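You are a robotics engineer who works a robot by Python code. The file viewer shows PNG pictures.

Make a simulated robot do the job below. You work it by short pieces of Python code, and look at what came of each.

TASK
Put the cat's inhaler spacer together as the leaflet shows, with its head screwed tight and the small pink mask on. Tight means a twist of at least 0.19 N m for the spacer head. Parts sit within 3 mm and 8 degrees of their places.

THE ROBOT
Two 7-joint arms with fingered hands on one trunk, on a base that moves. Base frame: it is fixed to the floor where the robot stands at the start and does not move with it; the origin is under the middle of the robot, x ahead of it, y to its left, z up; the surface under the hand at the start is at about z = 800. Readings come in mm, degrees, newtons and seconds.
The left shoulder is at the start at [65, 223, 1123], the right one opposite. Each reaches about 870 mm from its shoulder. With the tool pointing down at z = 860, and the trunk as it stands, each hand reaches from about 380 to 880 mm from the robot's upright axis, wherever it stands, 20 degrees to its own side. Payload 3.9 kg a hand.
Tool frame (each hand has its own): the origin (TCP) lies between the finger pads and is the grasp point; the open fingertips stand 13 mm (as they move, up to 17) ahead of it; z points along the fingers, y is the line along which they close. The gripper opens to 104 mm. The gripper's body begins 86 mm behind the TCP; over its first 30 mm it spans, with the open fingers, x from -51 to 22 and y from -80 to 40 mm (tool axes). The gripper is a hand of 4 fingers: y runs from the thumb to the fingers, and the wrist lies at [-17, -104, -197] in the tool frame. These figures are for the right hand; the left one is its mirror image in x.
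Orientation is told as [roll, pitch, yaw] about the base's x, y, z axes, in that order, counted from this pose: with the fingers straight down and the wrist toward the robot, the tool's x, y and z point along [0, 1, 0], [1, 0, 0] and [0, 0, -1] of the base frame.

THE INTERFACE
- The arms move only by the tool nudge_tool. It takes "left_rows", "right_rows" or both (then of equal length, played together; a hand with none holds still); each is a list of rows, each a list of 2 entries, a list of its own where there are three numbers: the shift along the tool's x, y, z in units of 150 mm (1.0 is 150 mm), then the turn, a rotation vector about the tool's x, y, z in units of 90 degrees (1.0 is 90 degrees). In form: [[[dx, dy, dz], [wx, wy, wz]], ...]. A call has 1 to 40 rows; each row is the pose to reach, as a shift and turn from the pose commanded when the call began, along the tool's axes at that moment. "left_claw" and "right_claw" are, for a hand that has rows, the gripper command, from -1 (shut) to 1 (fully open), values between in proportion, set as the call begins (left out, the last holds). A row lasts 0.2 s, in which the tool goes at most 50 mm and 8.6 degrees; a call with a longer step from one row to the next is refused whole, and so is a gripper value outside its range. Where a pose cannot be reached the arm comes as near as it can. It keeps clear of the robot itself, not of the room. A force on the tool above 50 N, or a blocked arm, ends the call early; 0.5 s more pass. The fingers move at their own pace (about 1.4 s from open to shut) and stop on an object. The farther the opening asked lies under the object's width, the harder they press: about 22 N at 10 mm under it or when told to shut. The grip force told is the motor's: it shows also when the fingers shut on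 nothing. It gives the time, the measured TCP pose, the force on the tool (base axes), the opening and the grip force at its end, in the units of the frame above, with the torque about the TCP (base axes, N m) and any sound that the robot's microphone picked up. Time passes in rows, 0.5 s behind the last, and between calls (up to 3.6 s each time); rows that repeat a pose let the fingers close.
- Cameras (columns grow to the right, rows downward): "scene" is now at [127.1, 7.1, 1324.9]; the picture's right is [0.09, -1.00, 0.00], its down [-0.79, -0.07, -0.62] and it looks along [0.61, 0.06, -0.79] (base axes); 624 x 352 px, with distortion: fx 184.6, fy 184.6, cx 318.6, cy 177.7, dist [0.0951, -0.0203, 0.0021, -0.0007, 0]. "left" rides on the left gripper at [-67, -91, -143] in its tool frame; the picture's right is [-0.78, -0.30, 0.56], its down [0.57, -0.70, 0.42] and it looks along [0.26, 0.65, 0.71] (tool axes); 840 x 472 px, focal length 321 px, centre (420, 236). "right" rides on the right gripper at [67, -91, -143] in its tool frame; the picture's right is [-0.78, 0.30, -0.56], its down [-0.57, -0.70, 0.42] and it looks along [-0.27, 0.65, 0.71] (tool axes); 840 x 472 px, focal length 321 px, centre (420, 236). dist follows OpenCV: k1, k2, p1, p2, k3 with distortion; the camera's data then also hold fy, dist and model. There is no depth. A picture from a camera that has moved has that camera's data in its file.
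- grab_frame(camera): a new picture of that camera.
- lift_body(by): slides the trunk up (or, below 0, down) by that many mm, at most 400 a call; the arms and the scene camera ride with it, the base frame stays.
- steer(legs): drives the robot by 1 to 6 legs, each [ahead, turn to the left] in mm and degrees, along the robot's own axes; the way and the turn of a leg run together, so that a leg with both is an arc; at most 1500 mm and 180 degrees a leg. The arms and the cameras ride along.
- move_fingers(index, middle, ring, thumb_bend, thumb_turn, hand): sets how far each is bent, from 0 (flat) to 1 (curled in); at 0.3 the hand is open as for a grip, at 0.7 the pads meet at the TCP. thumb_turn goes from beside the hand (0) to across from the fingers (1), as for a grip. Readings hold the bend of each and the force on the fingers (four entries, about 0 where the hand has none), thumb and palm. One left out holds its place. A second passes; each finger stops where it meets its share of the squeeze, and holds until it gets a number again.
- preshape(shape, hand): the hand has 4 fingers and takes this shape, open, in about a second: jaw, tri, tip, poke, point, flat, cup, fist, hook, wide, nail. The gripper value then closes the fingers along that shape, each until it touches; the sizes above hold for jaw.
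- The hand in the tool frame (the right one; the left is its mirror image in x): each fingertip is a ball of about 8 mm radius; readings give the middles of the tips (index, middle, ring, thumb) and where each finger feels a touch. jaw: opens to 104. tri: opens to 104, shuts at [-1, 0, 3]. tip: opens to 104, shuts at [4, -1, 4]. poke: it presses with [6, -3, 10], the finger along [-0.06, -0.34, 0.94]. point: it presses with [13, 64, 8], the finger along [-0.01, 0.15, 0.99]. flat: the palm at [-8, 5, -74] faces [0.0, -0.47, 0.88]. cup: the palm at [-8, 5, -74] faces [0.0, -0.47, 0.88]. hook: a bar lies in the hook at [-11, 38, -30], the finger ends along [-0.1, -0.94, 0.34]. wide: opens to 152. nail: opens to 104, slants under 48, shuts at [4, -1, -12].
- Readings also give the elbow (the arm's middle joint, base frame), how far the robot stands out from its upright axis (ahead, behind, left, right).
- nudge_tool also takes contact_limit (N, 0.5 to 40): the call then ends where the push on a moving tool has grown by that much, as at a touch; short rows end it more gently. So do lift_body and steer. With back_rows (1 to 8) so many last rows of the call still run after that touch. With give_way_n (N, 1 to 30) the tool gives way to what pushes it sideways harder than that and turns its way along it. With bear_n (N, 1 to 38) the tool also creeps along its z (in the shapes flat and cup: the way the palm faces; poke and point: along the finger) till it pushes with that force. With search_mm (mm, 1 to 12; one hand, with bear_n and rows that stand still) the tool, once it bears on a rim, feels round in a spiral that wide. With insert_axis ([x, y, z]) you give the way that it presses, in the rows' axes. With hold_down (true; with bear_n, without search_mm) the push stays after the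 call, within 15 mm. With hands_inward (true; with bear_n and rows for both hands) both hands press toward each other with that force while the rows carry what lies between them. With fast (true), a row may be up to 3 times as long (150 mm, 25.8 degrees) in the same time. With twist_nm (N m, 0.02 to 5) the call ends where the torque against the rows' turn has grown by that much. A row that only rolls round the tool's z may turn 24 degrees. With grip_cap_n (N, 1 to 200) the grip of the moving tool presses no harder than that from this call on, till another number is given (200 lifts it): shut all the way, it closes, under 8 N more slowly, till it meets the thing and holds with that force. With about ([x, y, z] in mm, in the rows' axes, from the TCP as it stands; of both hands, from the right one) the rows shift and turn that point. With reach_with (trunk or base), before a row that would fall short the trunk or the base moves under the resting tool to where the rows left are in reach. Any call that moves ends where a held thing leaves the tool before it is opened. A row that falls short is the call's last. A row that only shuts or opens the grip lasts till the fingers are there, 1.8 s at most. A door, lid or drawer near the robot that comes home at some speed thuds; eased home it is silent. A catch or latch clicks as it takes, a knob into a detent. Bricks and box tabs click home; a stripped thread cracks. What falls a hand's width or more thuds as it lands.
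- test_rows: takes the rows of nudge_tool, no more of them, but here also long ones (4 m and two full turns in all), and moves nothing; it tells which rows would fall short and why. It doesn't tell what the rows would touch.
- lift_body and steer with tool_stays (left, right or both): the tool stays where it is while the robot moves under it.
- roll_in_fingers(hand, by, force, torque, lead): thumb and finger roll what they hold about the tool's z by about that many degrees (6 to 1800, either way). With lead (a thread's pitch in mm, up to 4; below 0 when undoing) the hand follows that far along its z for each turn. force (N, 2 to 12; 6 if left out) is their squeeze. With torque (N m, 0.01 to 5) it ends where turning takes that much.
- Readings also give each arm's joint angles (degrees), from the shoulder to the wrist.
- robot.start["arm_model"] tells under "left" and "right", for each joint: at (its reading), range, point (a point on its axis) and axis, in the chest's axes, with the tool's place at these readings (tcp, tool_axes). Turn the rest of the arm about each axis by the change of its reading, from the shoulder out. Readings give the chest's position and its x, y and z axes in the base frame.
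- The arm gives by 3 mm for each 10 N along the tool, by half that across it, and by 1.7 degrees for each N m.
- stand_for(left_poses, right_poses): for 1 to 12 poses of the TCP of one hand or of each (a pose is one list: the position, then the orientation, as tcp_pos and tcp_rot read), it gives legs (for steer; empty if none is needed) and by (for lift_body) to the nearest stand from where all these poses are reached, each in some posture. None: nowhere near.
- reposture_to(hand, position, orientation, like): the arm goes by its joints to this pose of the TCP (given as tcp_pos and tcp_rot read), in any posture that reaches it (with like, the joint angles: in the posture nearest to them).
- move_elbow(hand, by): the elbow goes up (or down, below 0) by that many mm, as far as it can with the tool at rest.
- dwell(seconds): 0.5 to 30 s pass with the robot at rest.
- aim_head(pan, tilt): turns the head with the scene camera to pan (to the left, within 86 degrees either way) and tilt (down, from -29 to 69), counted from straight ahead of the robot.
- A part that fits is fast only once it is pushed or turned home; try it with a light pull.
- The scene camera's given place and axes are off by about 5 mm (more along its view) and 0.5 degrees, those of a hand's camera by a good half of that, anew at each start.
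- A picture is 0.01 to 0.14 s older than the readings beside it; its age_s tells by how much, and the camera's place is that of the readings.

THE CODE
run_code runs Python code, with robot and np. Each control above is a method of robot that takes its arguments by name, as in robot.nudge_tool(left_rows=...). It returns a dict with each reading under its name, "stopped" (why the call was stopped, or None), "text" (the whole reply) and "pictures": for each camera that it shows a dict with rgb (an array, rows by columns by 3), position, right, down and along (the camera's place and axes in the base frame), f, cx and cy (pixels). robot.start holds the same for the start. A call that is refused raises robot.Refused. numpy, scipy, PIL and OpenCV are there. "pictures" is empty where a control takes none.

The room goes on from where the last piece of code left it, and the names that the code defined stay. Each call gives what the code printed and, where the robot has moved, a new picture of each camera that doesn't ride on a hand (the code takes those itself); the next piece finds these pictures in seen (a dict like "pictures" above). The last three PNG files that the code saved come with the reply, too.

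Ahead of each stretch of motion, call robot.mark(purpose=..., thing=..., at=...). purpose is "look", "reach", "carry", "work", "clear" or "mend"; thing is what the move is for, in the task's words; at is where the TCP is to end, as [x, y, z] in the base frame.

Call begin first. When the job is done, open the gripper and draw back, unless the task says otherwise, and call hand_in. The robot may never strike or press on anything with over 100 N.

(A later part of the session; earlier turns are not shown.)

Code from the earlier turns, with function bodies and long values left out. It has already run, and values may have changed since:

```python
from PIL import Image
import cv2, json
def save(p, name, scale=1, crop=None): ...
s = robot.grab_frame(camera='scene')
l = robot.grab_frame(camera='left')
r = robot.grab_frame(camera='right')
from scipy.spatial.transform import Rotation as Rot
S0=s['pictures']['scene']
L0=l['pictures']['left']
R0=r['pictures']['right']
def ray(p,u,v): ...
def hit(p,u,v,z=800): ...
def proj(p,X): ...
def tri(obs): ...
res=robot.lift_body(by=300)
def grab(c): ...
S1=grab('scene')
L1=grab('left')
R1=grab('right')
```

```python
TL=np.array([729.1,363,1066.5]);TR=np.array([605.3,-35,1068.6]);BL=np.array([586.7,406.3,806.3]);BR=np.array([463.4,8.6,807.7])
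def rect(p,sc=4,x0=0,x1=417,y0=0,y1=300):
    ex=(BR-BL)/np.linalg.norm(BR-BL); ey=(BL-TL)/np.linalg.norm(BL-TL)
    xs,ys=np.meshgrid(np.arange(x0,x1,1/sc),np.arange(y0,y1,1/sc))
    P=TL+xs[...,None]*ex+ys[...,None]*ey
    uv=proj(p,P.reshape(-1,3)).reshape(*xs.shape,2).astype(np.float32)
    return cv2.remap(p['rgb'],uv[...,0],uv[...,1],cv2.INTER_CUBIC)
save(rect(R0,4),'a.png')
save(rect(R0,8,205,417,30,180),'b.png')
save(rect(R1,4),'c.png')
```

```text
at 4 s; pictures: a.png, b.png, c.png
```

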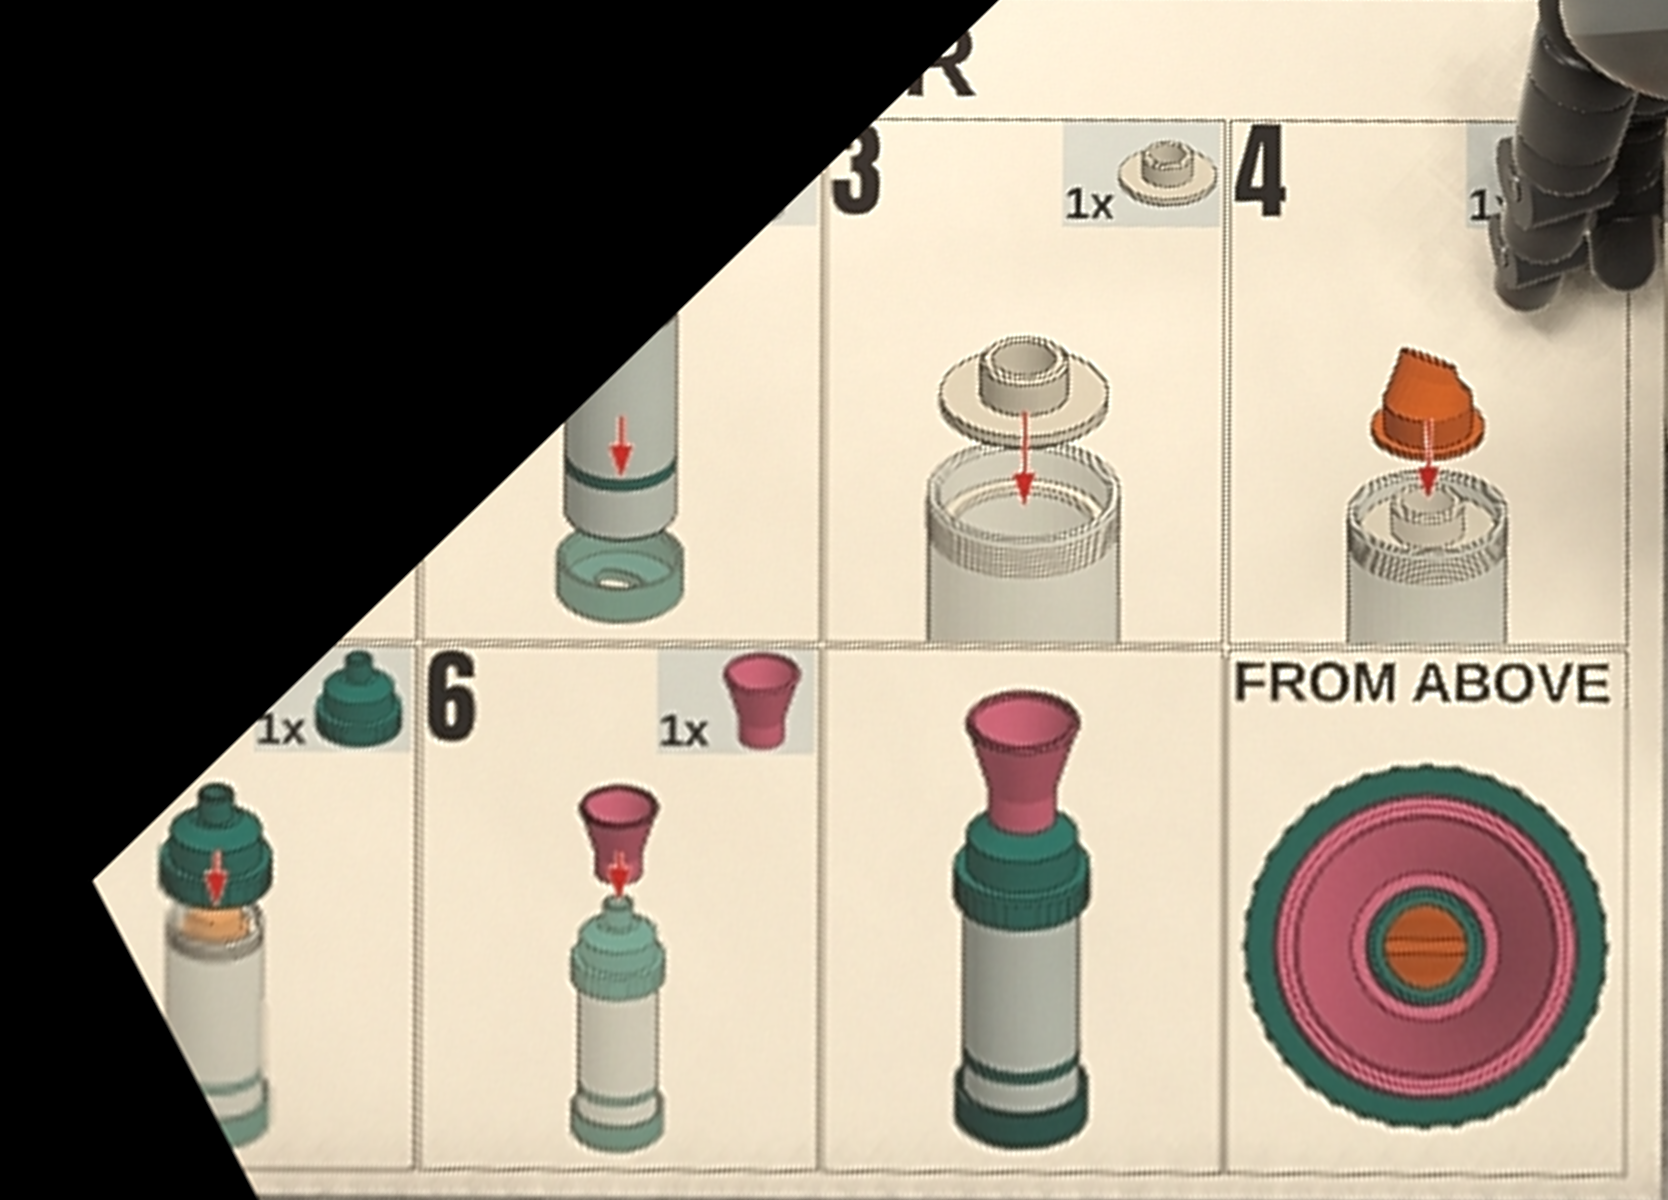

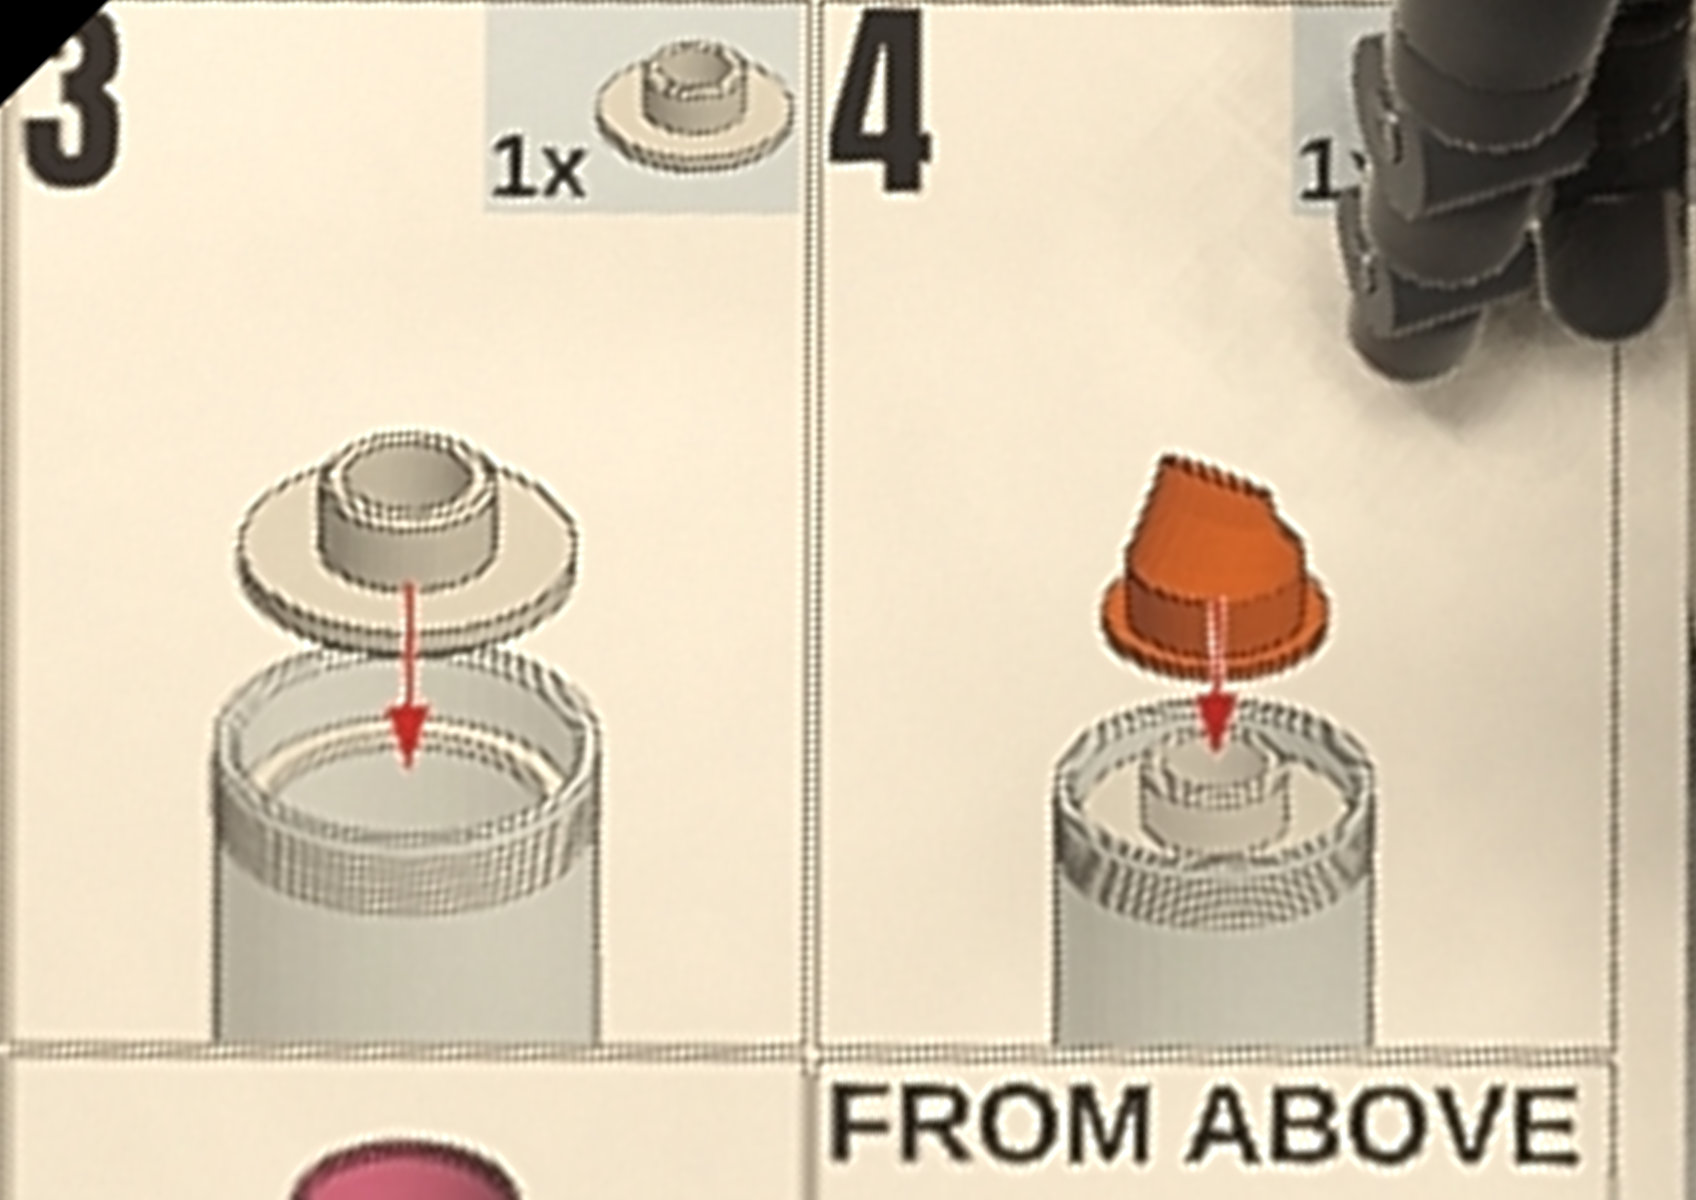

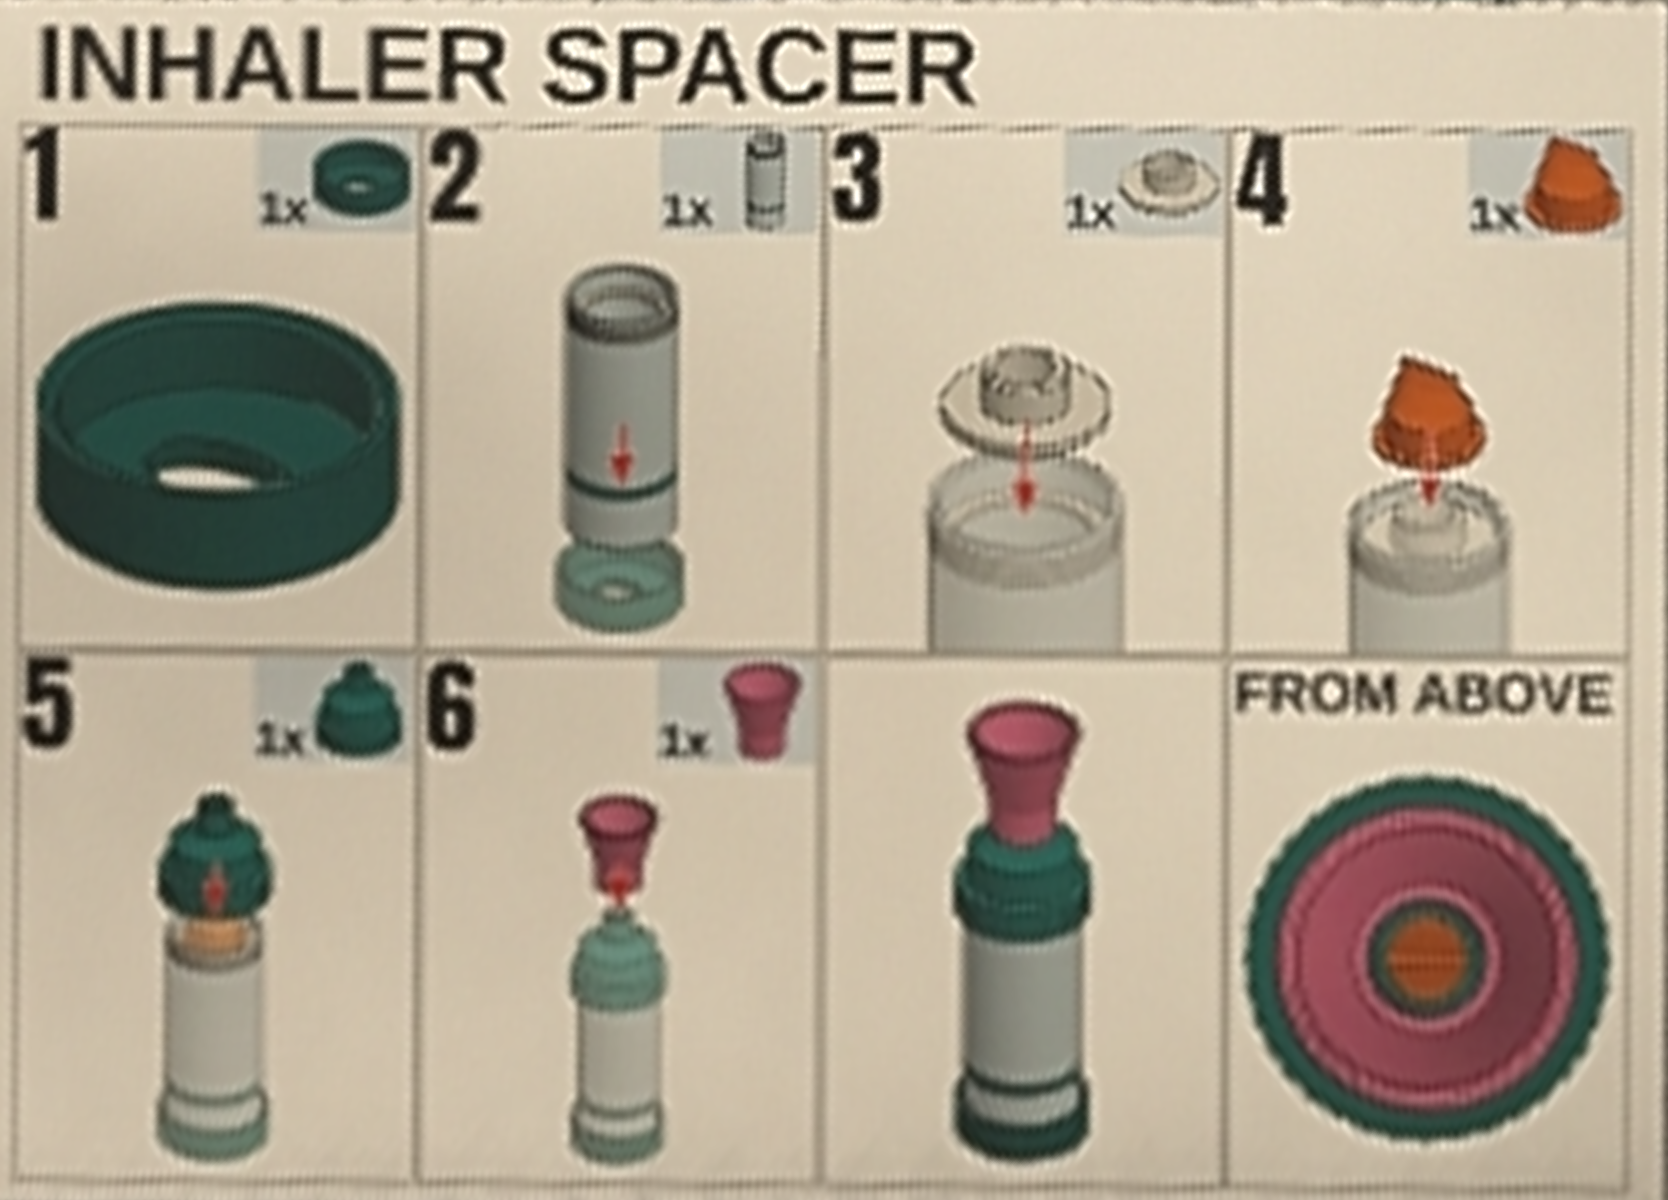

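```python
import time
from scipy.optimize import least_squares, minimize
AM=robot.start['arm_model']
R_ref=np.array([[0,1,0],[1,0,0],[0,0,-1]],float).T
def rpy2R(r): return Rot.from_euler('xyz',r,degrees=True).as_matrix()@R_ref
def R2rpy(R): return Rot.from_matrix(R@R_ref.T).as_euler('xyz',degrees=True)
def Rz(a): return Rot.from_euler('z',a,degrees=True).as_matrix()
def Rx(a): return Rot.from_euler('x',a,degrees=True).as_matrix()
def Ry(a): return Rot.from_euler('y',a,degrees=True).as_matrix()
def rod(a,t):
    K=np.array([[0,-a[2],a[1]],[a[2],0,-a[0]],[-a[1],a[0],0]])
    return np.eye(3)+np.sin(t)*K+(1-np.cos(t))*K@K
MOD={h:dict(at=np.array(AM[h]['at']),rng=np.array(AM[h]['range']),pt=np.array(AM[h]['point']),ax=np.array(AM[h]['axis'])/np.linalg.norm(AM[h]['axis'],axis=1)[:,None],tcp=np.array(AM[h]['tcp']),T=Rot.from_matrix(np.array(AM[h]['tool_axes']).T).as_matrix()) for h in('left','right')}
def fk(h,q):
    m=MOD[h];R=np.eye(3);t=np.zeros(3);pts=[];axs=[]
    for i in range(7):
        pts.append(R@m['pt'][i]+t);axs.append(R@m['ax'][i])
        Ri=rod(m['ax'][i],np.radians(q[i]-m['at'][i]))
        t=t+R@(m['pt'][i]-Ri@m['pt'][i]);R=R@Ri
    return R@m['tcp']+t,R@m['T'],np.array(pts),np.array(axs)
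for h in MOD:
    p,R,pts,axs=fk(h,np.zeros(7));print(h,'zero',p,pts,np.round(axs,2).tolist())
# table frame (v,u,z)
TH=-17.2
W2T=Rz(-TH);T2W=Rz(TH)
def toT(p): return W2T@np.array(p,float)
def toW(p): return T2W@np.array(p,float)
# tube: fit circles
def circ(c,r,n=72,R=np.eye(3)):
    a=np.linspace(0,2*np.pi,n,endpoint=False)
    return np.array(c)+np.stack([r*np.cos(a),r*np.sin(a),0*a],1)@R.T
def overlay(p,curves,crop,sc,name=None,cols=None):
    x0,y0,x1,y1=[int(a) for a in crop]
    H,Wd=p['rgb'].shape[:2];x0=max(x0,0);y0=max(y0,0);x1=min(x1,Wd);y1=min(y1,H)
    im=cv2.resize(np.ascontiguousarray(p['rgb'][y0:y1,x0:x1]),None,fx=sc,fy=sc,interpolation=cv2.INTER_CUBIC)
    for i,c in enumerate(curves):
        uv=(proj(p,c)-[x0,y0]+0.5)*sc-0.5
        col=(cols[i] if cols else (255,0,0))
        for a in uv: cv2.circle(im,(int(round(a[0])),int(round(a[1]))),1,col,-1)
    if name: Image.fromarray(im).save(name)
    return im
def around(p,X,half):
    u,v=proj(p,X)[0];return (u-half,v-half,u+half,v+half)
print('tube top',tri([(S0,380+480/7,130+515/7),(S1,190+1291/6,110+800/6)]))
print('tube bot',tri([(S0,380+340/7,130+645/7),(S1,190+1238/6,110+853/6)]))
c=np.array([401,-299,800.])
cv=[circ(c,26),circ(c+[0,0,121],26)]
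def hcat(ims):
    H=max(i.shape[0] for i in ims)
    return np.hstack([np.pad(i,((0,H-i.shape[0]),(0,6),(0,0))) for i in ims])
save(hcat([overlay(p,cv,around(p,c+[0,0,60],30),12) for p in (S0,S1)]),'a.png')
c=np.array([641,550,800.])
cv=[circ(c,29.5),circ(c+[0,0,18.5],29.5)]
save(hcat([overlay(p,cv,around(p,c+[0,0,9],20),10) for p in (S0,S1,L0,L1)]),'b.png')
```

```text
left zero [  34.9  267.6 -849.7] [[  69.8  153.4    0.1]
 [  69.8  222.9    0.1]
 [  69.8  222.9  -86.7]
 [  99.6  222.9 -289. ]
 [  69.7  222.9 -398.1]
 [  69.7  284.4 -629.9]
 [  69.7  284.4 -684.9]] [[0.0, -0.96, -0.3], [1.0, -0.0, 0.0], [-0.0, -0.0, 1.0], [0.0, -1.0, -0.0], [-0.0, -0.0, 1.0], [0.0, -1.0, -0.0], [-0.0, 0.0, 1.0]]
right zero [  35.1 -267.9 -849.8] [[  69.8 -153.7    0.1]
 [  69.8 -223.2    0. ]
 [  69.8 -223.2  -86.7]
 [  99.6 -223.2 -289.1]
 [  69.8 -223.2 -398.2]
 [  69.9 -284.7 -630. ]
 [  69.9 -284.7 -684.9]] [[0.0, -0.96, 0.3], [-1.0, -0.0, -0.0], [0.0, 0.0, -1.0], [0.0, -1.0, -0.0], [0.0, 0.0, -1.0], [0.0, -1.0, -0.0], [0.0, 0.0, -1.0]]
tube top (array([ 404.1, -298.8,  901.2]), [np.float64(0.2998392611515486), np.float64(0.2998392611516509)])
tube bot (array([ 405.8, -302.1,  787.2]), [np.float64(0.11736158772029459), np.float64(0.11736158772037125)])
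at 4 s; pictures: a.png, b.png
```

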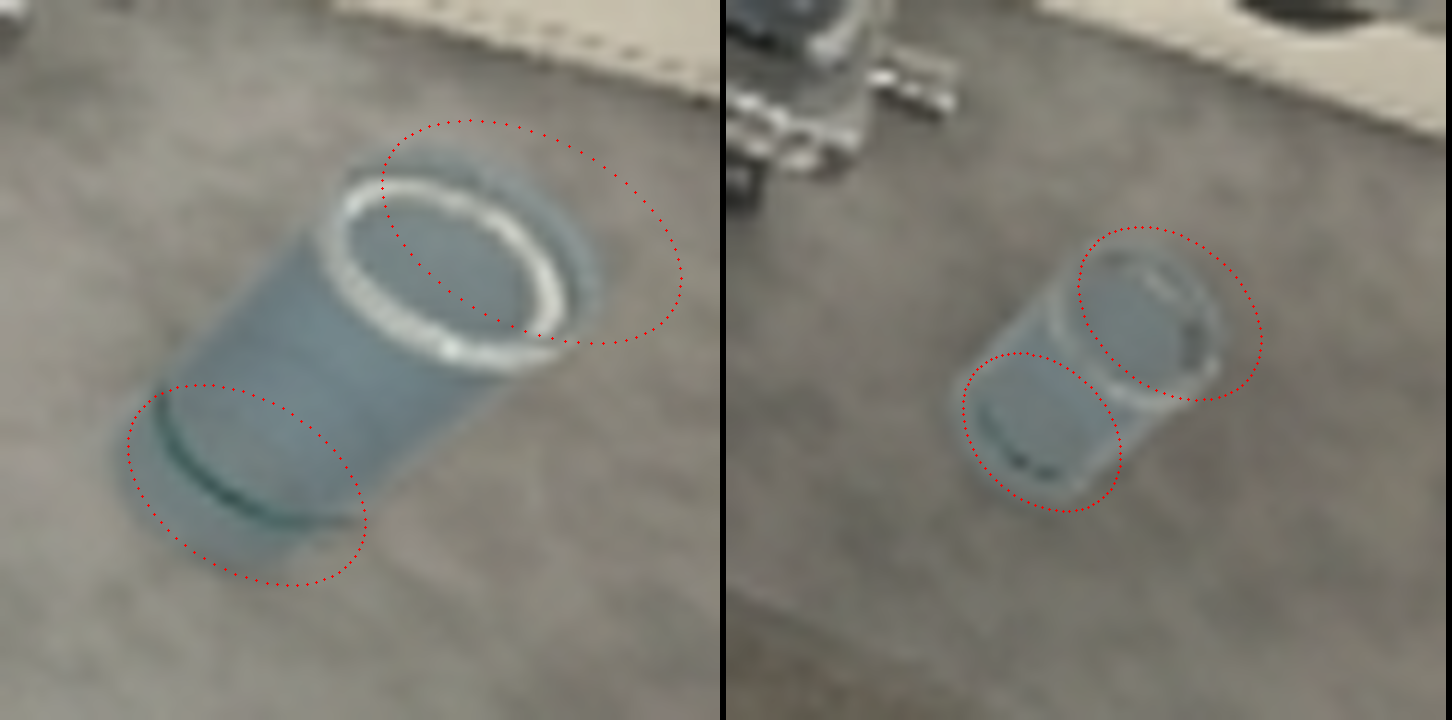

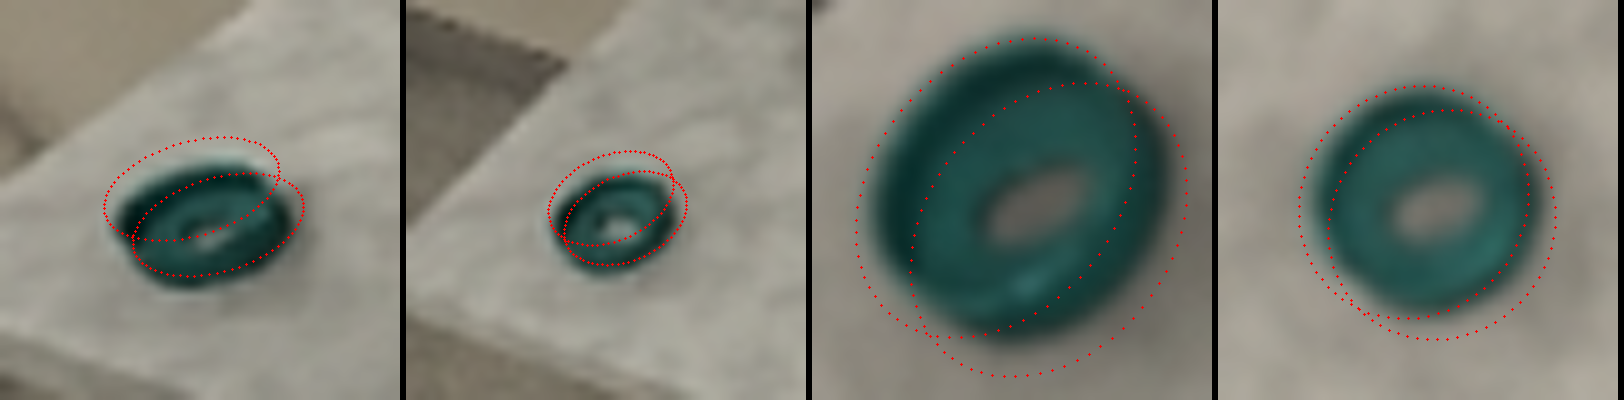

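```python
def sgn(h): return 1 if h=='right' else -1
def spheres(h,q,wid=70):
    """spheres (x,y,z,r) in chest frame"""
    p,R,pts,axs=fk(h,q);S=[]
    def seg(a,b,ra,rb,n):
        for t in np.linspace(0,1,n): S.append([*(a+(b-a)*t),ra+(rb-ra)*t])
    seg(pts[1],pts[2],60,55,2)
    seg(pts[2],pts[3],55,55,5)
    seg(pts[3],pts[4],55,48,4)
    seg(pts[4],pts[5],48,40,9)
    d=(pts[6]-pts[5])/55
    seg(pts[5]-d*25,pts[5]+d*45,42,40,3)
    s=sgn(h)
    def tl(x,y,z): return p+R@np.array([s*x,y,z])
    seg(tl(-17,-71,-153),tl(-15,-35,-105),38,36,3)
    seg(tl(-30,-20,-85),tl(-35,20,-65),24,18,3);seg(tl(0,-20,-85),tl(10,20,-65),24,18,3)
    y=wid/2+8
    for x in (11,-11,-35):
        seg(tl(x,25,-62),tl(x,y+8,-30),13,11,3);seg(tl(x,y+8,-30),tl(x,y,3),11,8,3)
    seg(tl(0,-45,-95),tl(0,-y-8,-40),22,13,3);seg(tl(0,-y-8,-40),tl(0,-y,1),13,8,3)
    seg(tl(10,-80,-155),tl(69,-97,-151),12,12,3);S.append([*tl(70,-98,-151),24])
    return np.array(S)
def draw_spheres(p,S,sc=3,name='a.png'):
    cv=[]
    for x,y,z,r in S:
        d=np.array([x,y,z])-p['position'];L=np.linalg.norm(d);d/=L
        if d@p['along']<0.3 or L<r*1.2: continue
        a=np.cross(d,[0,0,1]);a/=np.linalg.norm(a);b=np.cross(d,a)
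        cv.append(circ(np.array([x,y,z])-d*r*r/L,r*np.sqrt(1-r*r/L/L),60,np.stack([a,b,d],1)))
    return overlay(p,cv,(0,0,2000,2000),sc,name)
st=robot.start
Sp=np.vstack([spheres(h,st[h+'_joint angles'],104) for h in MOD]);Sp[:,:3]+=st['chest position']
_=draw_spheres(S0,Sp)
print(hit(S0,960/3,900/3,250),hit(S1,960/3,918/3,250),tri([(S0,960/3,900/3),(S1,960/3,918/3)]))
save(L1,'b.png',4,(640,300,840,472))
```

```text
[230.2   9.3 250. ] [230.6   7.5 250. ] (array([231.4,   8.4, 239.2]), [np.float64(0.9148570233752027), np.float64(0.9148570233752096)])
at 4 s; pictures: a.png, b.png
```

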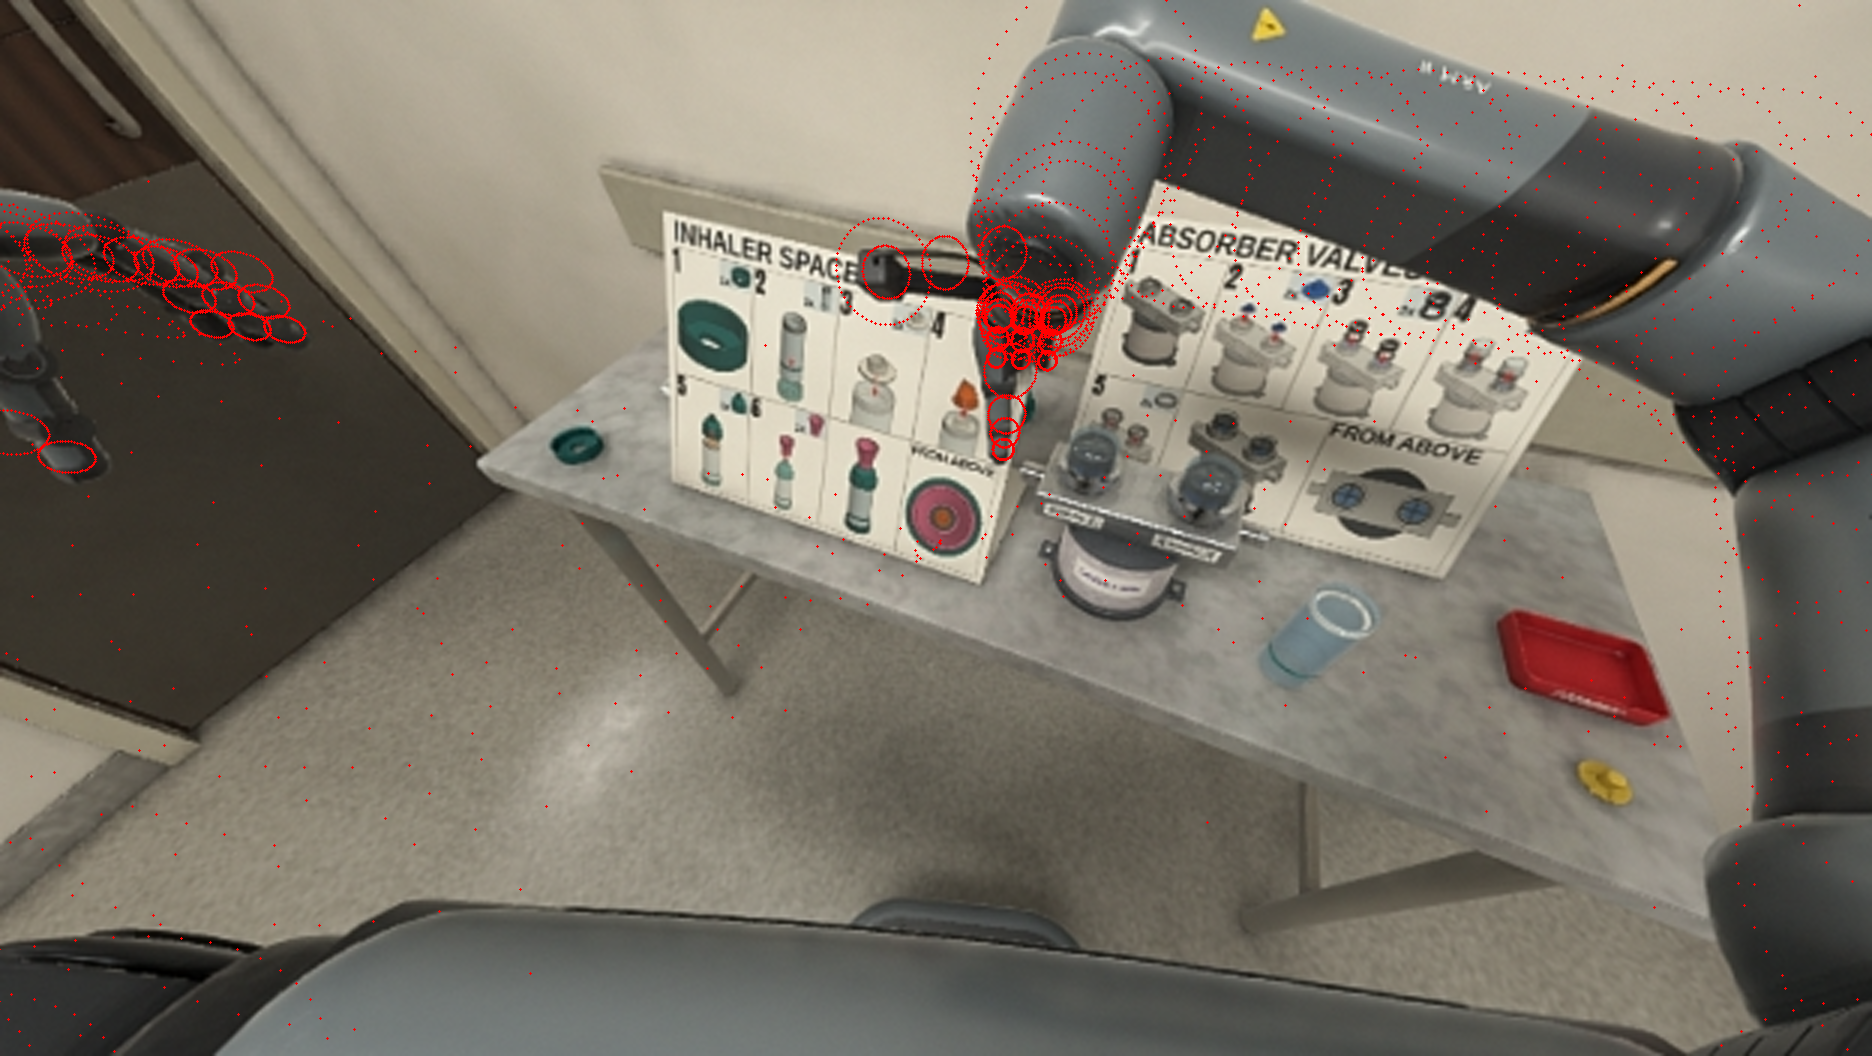

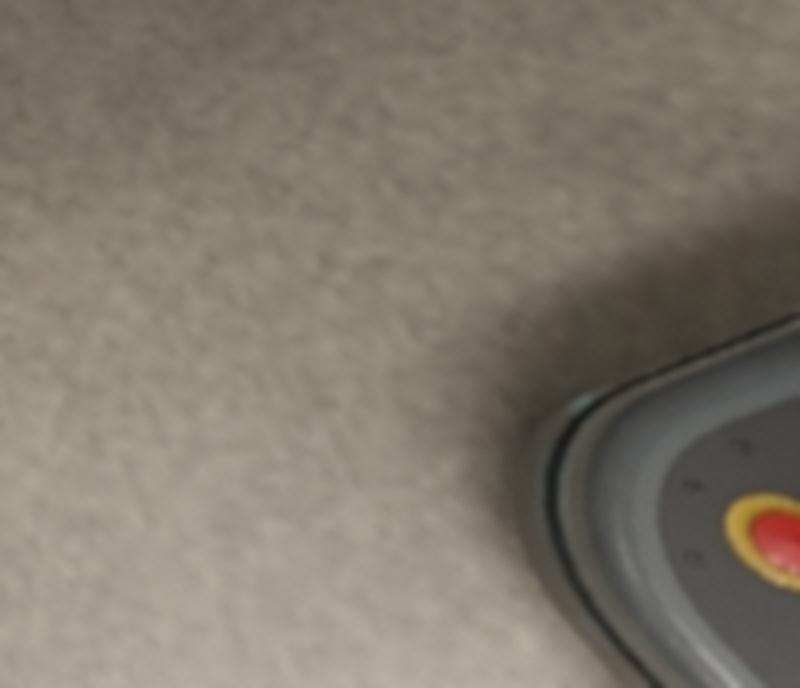

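```python
def spheres(h,q,wid=70,F=None):
    p,R,pts,axs=F if F is not None else fk(h,q);S=[]
    def seg(a,b,ra,rb,n):
        t=np.linspace(0,1,n)[:,None]; S.append(np.hstack([a+(b-a)*t,ra+(rb-ra)*t]))
    s=sgn(h)
    fe=pts[4]+axs[4]*((pts[5]-pts[4])@axs[4])
    seg(pts[1],pts[2],60,55,2)
    seg(pts[2],pts[3],55,55,5)
    seg(pts[3],pts[4],55,50,4)
    seg(pts[4],fe,48,40,9)
    seg(fe,pts[5],40,42,3)
    d=(pts[6]-pts[5])/55
    seg(pts[5]-d*20,pts[5]+d*40,42,40,3)
    def tl(x,y,z): return p+R@np.array([s*x,y,z])
    seg(tl(-17,-71,-153),tl(-15,-35,-105),38,36,3)
    seg(tl(-30,-20,-85),tl(-35,20,-65),24,18,3);seg(tl(0,-20,-85),tl(10,20,-65),24,18,3)
    y=wid/2+8
    for x in (11,-11,-35):
        seg(tl(x,25,-62),tl(x,y+8,-30),13,11,3);seg(tl(x,y+8,-30),tl(x,y,3),11,8,3)
    seg(tl(0,-45,-95),tl(0,-y-8,-40),22,13,3);seg(tl(0,-y-8,-40),tl(0,-y,1),13,8,3)
    seg(tl(10,-80,-155),tl(69,-97,-151),12,12,3);S.append(np.array([[*tl(70,-98,-151),24]]))
    return np.vstack(S)
NARM=26
Sp=np.vstack([spheres(h,st[h+'_joint angles'],104) for h in MOD]);Sp[:,:3]+=st['chest position']
_=draw_spheres(S0,Sp[np.r_[0:26,len(Sp)//2:len(Sp)//2+26]],2)
def boxd(P,lo,hi):
    lo=np.array(lo,float);hi=np.array(hi,float)
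    d=np.abs(P-(lo+hi)/2)-(hi-lo)/2
    return np.linalg.norm(np.maximum(d,0),axis=1)+np.minimum(d.max(1),0)
def prismd(P,poly,u0,u1):
    # convex polygon in (v,z), extruded along u
    Q=P[:,[0,2]];dm=np.full(len(P),1e9);ins=np.ones(len(P),bool)
    for a,b in zip(poly,np.roll(poly,-1,0)):
        e=b-a;t=np.clip((Q-a)@e/(e@e),0,1);dm=np.minimum(dm,np.linalg.norm(Q-a-t[:,None]*e,axis=1))
        ins&=(e[0]*(Q[:,1]-a[1])-e[1]*(Q[:,0]-a[0]))>=0
    d2=np.where(ins,-dm,dm);du=np.abs(P[:,1]-(u0+u1)/2)-(u1-u0)/2
    return np.hypot(np.maximum(d2,0),np.maximum(du,0))+np.minimum(np.maximum(d2,du),0)
OB=dict(
 leaf1=lambda P:prismd(P,np.array([[438,800],[640,800],[594,1069],[586,1069.]]),143,564),
 leaf2=lambda P:prismd(P,np.array([[630,800],[825,800],[774,1075],[766,1075.]]),-310,114),
 wall=lambda P:858-P[:,0],
 rail=lambda P:boxd(P,[833,-2000,865],[900,940,970]),
 table=lambda P:boxd(P,[380,-473,770],[850,806,800]),
 absorber=lambda P:boxd(P,[440,-125,800],[590,135,990]),
 tray=lambda P:boxd(P,[590,580,800],[680,715,825]),
 blue=lambda P:boxd(P,[702,466,800],[776,540,868]),
)
def clear_T(S,skip=()):
    return {k:(f(S[:,:3])-S[:,3]) for k,f in OB.items() if k not in skip}
for n,X in dict(TL=TL,TR=TR,BL=BL,BR=BR,abs1=tri([(S0,1035/3,495/3),(S1,1015/3,641/3)])[0],abs2=tri([(S0,1237/3,549/3),(S1,1147/3,683/3)])[0],dome=tri([(S0,1092/3,450/3),(S1,1047/3,612/3)])[0],dome2=tri([(S0,1210/3,483/3),(S1,1126/3,640/3)])[0],nozzle=tri([(S0,1268/3,540/3),(S1,1169/3,675/3)])[0],tray1=hit(L1,430+345/5,140+510/5,820),tray2=hit(L1,430+300/5,140+395/5,820),tray3=hit(L1,430+470/5,140+315/5,820),basecorner=hit(L1,640+540/4,300+470/4,200)).items(): print(n,toT(X))
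def jac(F):
    p,R,pts,axs=F
    return np.vstack([np.cross(axs,p-pts).T,axs.T*200])
def ik(h,p,R,q0,it=60,qn=None,margin=3):
    q=np.array(q0,float);m=MOD[h]
    for i in range(it):
        F=fk(h,q);e=np.r_[p-F[0],200*Rot.from_matrix(R@F[1].T).as_rotvec()]
        n=np.linalg.norm(e)
        if n<0.05: break
        if n>80: e*=80/n
        J=jac(F);w=np.ones(7)
        for k in range(3):
            Jw=J*w;dq=np.degrees(w*(Jw.T@np.linalg.solve(Jw@Jw.T+25*np.eye(6),e)))
            bad=((q+dq<m['rng'][:,0]+margin)&(dq<0))|((q+dq>m['rng'][:,1]-margin)&(dq>0))
            if not (bad&(w>0)).any(): break
            w[bad]=0
        q=np.clip(q+dq,m['rng'][:,0]+margin,m['rng'][:,1]-margin)
    return q,n
print(robot.stand_for(right_poses=[[401,-299,865,0,-90,-30]]))
```

```text
TL [ 589.2  562.4 1066.5]
TR [ 588.6  145.6 1068.6]
BL [440.3 561.6 806.3]
BR [440.1 145.2 807.7]
abs1 [478.1 106.7 928.3]
abs2 [495.8 -74.8 914.4]
dome [516.9  72.9 965.8]
dome2 [518.8 -32.4 961.5]
nozzle [ 520.6 -100.2  910.5]
tray1 [578.1 685.8 820. ]
tray2 [657.5 696.6 820. ]
tray3 [665.5 597.6 820. ]
basecorner [151.8 237.  200. ]
{'stopped': None, 'text': 'legs: []\nby: -200.0', 'legs': [], 'by': -200.0, 'pictures': {}}
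at 4 s; pictures: scene, a.png
```

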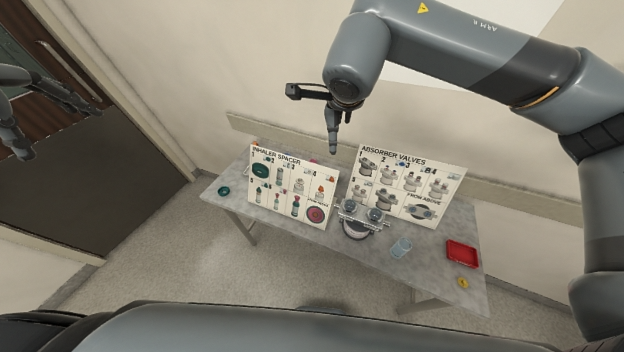

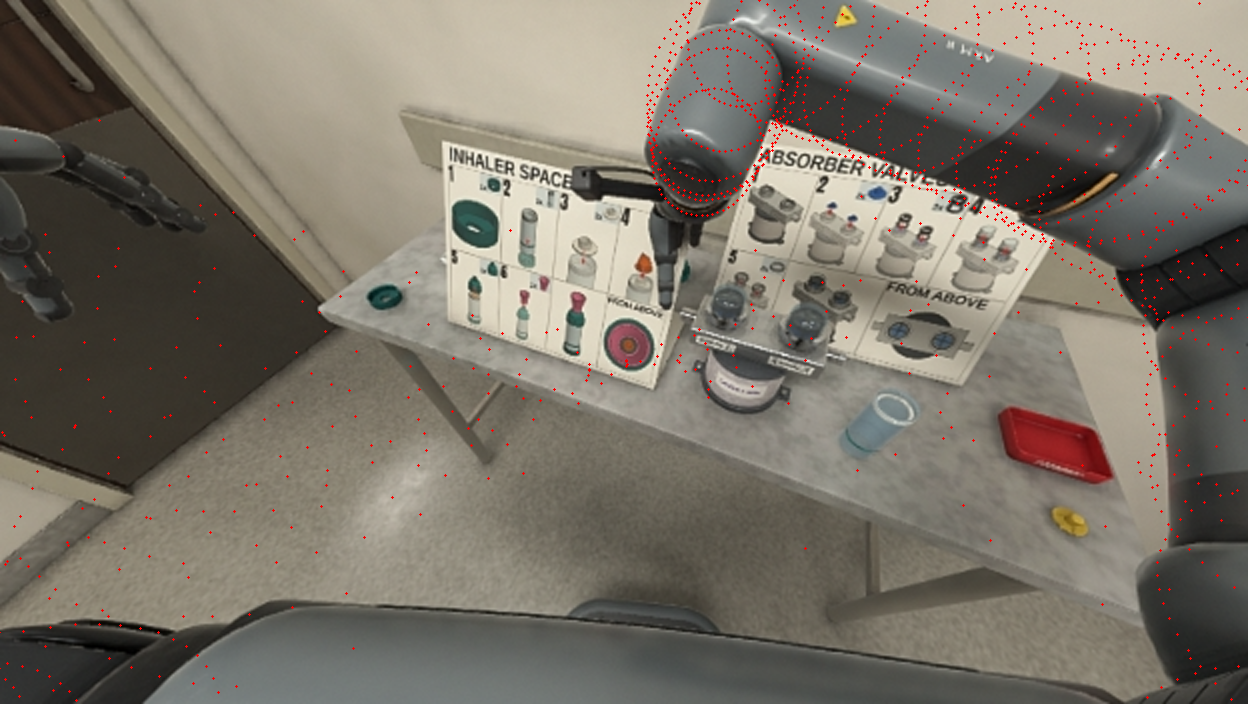

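```python
def selfclear(S):
    P=S[7:]
    # torso box + column + head, chest frame
    d1=boxd(P[:,:3],[-100,-120,-330],[95,120,30])-45-P[:,3]
    d2=np.hypot(P[:,0],P[:,1])-110-P[:,3]+np.maximum(P[:,2],0)*5
    d3=np.linalg.norm(P[:,:3]-[50,0,190],axis=1)-125-P[:,3]
    return np.minimum(np.minimum(d1,d2),d3).min()
def evalq(h,q,stand,wid=70,skip=()):
    v,u,hd,cz=stand
    S=spheres(h,q,wid);sc=selfclear(S)
    S[:,:3]=S[:,:3]@Rz(hd).T+[v,u,cz]
    c=clear_T(S,skip)
    c['table']=c['table'][:NARM+9]
    m={k:x.min() for k,x in c.items()};m['self']=sc
    return m
def family(h,p,R,stand,seeds=14,rs=np.random.RandomState(0)):
    v,u,hd,cz=stand
    pc=Rz(-hd)@(np.array(p,float)-[v,u,cz]);Rc=Rz(-hd)@R
    out=[]
    m=MOD[h]
    for k in range(seeds):
        q0=m['rng'][:,0]+(m['rng'][:,1]-m['rng'][:,0])*(0.15+0.7*rs.rand(7)) if k else m['at']
        q,e=ik(h,pc,Rc,q0,it=45)
        if e<0.5: out.append(q)
    return out
def best(h,p,R,stand,wid=70,seeds=14,skip=()):
    b=None
    for q in family(h,p,R,stand,seeds):
        m=evalq(h,q,stand,wid,skip);k=min(m,key=m.get)
        if b is None or m[k]>b[0]: b=(round(m[k]),k,np.round(q).astype(int).tolist())
    return b
def down(yaw,pitch=0,roll=0): return rpy2R([roll,pitch,yaw])
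t0=time.time()
for stand in [(150,400,25,1350),(200,400,25,1400),(200,480,0,1400)]:
    for yaw in (-90,-60,-30,0,30,60,90,120):
        print(stand,yaw,best('right',[747,205,815],down(yaw),stand,80,10),best('right',[778,351,825],down(yaw),stand,70,10))
print(time.time()-t0)
```

```text
(150, 400, 25, 1350) -90 (-8, 'rail', [42, 57, -74, 65, -125, 82, -37]) (-18, 'rail', [54, 34, -75, 42, -125, 88, -39])
(150, 400, 25, 1350) -60 (14, 'leaf2', [35, 64, -69, 81, -142, 74, -53]) (11, 'rail', [76, 35, -128, 59, -98, 60, -42])
(150, 400, 25, 1350) -30 (-6, 'leaf1', [11, 65, -42, 90, -160, 61, -82]) (0, 'rail', [45, 53, -75, 78, -149, 67, -70])
(150, 400, 25, 1350) 0 (-13, 'leaf1', [32, 78, -76, 91, -160, 33, -84]) (0, 'rail', [43, 61, -75, 84, -153, 47, -91])
(150, 400, 25, 1350) 30 (-9, 'leaf1', [38, 80, -88, 82, -141, 3, -123]) (-7, 'rail', [44, 65, -81, 78, -136, 19, -128])
(150, 400, 25, 1350) 60 (-27, 'leaf2', [39, 78, -86, 82, 154, -15, -82]) (-6, 'rail', [76, 52, -134, 67, -134, -17, -119])
(150, 400, 25, 1350) 90 (-61, 'leaf2', [7, 53, -18, 72, 96, -61, -83]) (1, 'rail', [44, 57, -90, 55, -22, 38, 72])
(150, 400, 25, 1350) 120 (-45, 'leaf2', [28, 57, -46, 55, 113, -73, -113]) (-35, 'wall', [36, 13, 22, 43, 35, -94, -112])
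(200, 400, 25, 1400) -90 (-8, 'rail', [57, 51, -111, 64, -106, 65, -24]) (-18, 'rail', [39, 29, -54, 48, -148, 92, -38])
(200, 400, 25, 1400) -60 (14, 'leaf2', [30, 60, -72, 80, -148, 72, -46]) (11, 'rail', [49, 40, -84, 63, -137, 77, -43])
(200, 400, 25, 1400) -30 (-6, 'leaf1', [49, 64, -104, 88, -155, 54, -44]) (0, 'rail', [42, 49, -79, 78, -154, 67, -61])
(200, 400, 25, 1400) 0 (-13, 'leaf1', [69, -10, 139, 91, -8, -47, -97]) (0, 'rail', [58, 53, -106, 84, -159, 46, -62])
(200, 400, 25, 1400) 30 (-9, 'leaf1', [5, 70, -60, 76, -74, -3, 152]) (-7, 'rail', [38, 61, -79, 82, -158, 23, -109])
(200, 400, 25, 1400) 60 (-27, 'leaf2', [-1, 62, -47, 69, -37, 22, 80]) (-6, 'rail', [67, 52, -130, 66, -118, -16, -140])
(200, 400, 25, 1400) 90 (-61, 'leaf2', [37, 68, -107, 65, 12, 36, 36]) (1, 'rail', [17, 47, -40, 75, 90, -45, -68])
(200, 400, 25, 1400) 120 (-45, 'leaf2', [21, 12, 38, 53, 27, -100, -129]) (-35, 'wall', [25, 12, 14, 51, 42, -90, -110])
(200, 480, 0, 1400) -90 (-8, 'rail', [56, 28, -94, 41, -124, 72, -46]) (-18, 'rail', [56, -5, -107, 20, 68, -76, 144])
(200, 480, 0, 1400) -60 (14, 'leaf2', [50, 39, -86, 61, -146, 64, -60]) (11, 'rail', [48, 16, -67, 45, -160, 74, -67])
(200, 480, 0, 1400) -30 (-6, 'leaf1', [49, 47, -90, 71, -155, 47, -75]) (0, 'rail', [50, 28, -80, 61, -157, 59, -80])
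(200, 480, 0, 1400) 0 (-13, 'leaf1', [41, 53, -80, 71, -153, 24, -110]) (0, 'rail', [48, 36, -80, 66, -155, 38, -106])
(200, 480, 0, 1400) 30 (-9, 'leaf1', [61, 50, -113, 71, 161, 3, -63]) (-7, 'rail', [69, 32, -125, 54, -96, -2, -148])
(200, 480, 0, 1400) 60 (-27, 'leaf2', [52, 48, -94, 57, 150, -27, -88]) (-6, 'rail', [74, 21, -139, 44, -145, -25, -108])
(200, 480, 0, 1400) 90 (-61, 'leaf2', [46, 14, 108, 17, 138, 75, 41]) (1, 'rail', [56, 16, -144, 16, 26, 55, 55])
(200, 480, 0, 1400) 120 None None
10.733629703521729
at 4 s; pictures: none, as the robot has not moved
```

```python
import matplotlib
matplotlib.use('Agg')
import matplotlib.pyplot as plt
def profile(p,u0,u1,zs=np.arange(700,1080,1.0),v=850):
    us=np.linspace(u0,u1,60)
    P=np.array([[v,u,z] for z in zs for u in us])@T2W.T
    uv=proj(p,P).reshape(len(zs),len(us),2).astype(np.float32)
    return zs,cv2.remap(p['rgb'],uv[...,0],uv[...,1],cv2.INTER_CUBIC)
fig,ax=plt.subplots(1,6,figsize=(18,10))
for a,(n,p,u0,u1) in zip(ax,[('S0',S0,650,900),('S1',S1,400,750),('L0',L0,650,900),('L1',L1,450,750),('R1',R1,300,750),('R0',R0,100,350)]):
    zs,im=profile(p,u0,u1)
    a.imshow(im,origin='lower',extent=(u0,u1,zs[0],zs[-1]),aspect='auto');a.set_title(n+str(np.round(toT(p['position']))));a.set_yticks(np.arange(700,1080,10))
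plt.tight_layout();plt.savefig('a.png',dpi=95);plt.close()
```

```text
Traceback (most recent call last):
  File "code10", line 2, in <module>
    import matplotlib
ModuleNotFoundError: No module named 'matplotlib'
at 4 s; pictures: none, as the robot has not moved
```

```python
def profile(p,u0,u1,zs=np.arange(1080,700,-1/3),v=850):
    us=np.linspace(u0,u1,260)
    Z,U=np.meshgrid(zs,us,indexing='ij')
    P=np.stack([np.full(Z.size,v),U.ravel(),Z.ravel()],1)@T2W.T
    uv=proj(p,P).reshape(len(zs),len(us),2).astype(np.float32)
    im=cv2.remap(p['rgb'],uv[...,0],uv[...,1],cv2.INTER_CUBIC)
    im=np.clip((im.astype(float)-60)*1.6,0,255).astype(np.uint8)
    for z in range(720,1080,20):
        y=int((1080-z)*3);cv2.line(im,(0,y),(12,y),(255,0,0),1);cv2.putText(im,str(z),(14,y+4),0,0.45,(255,0,0),1)
    return im
ims=[]
for (n,p,u0,u1) in [('S0',S0,650,900),('S1',S1,400,750),('L0',L0,650,900),('L1',L1,450,750),('R1',R1,300,750),('R0',R0,100,450)]:
    ims.append(profile(p,u0,u1));print(n,toT(p['position']))
save(hcat(ims),'a.png')
```

```text
S0 [ 119.3   44.4 1324.9]
S1 [ 119.7   44.8 1624.1]
L0 [ 144.7  476.3 1246.8]
L1 [ 145.9  478.2 1545. ]
R1 [ 375.6  186.9 1468.8]
R0 [ 376.8  186.9 1170. ]
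at 4 s; pictures: a.png
```

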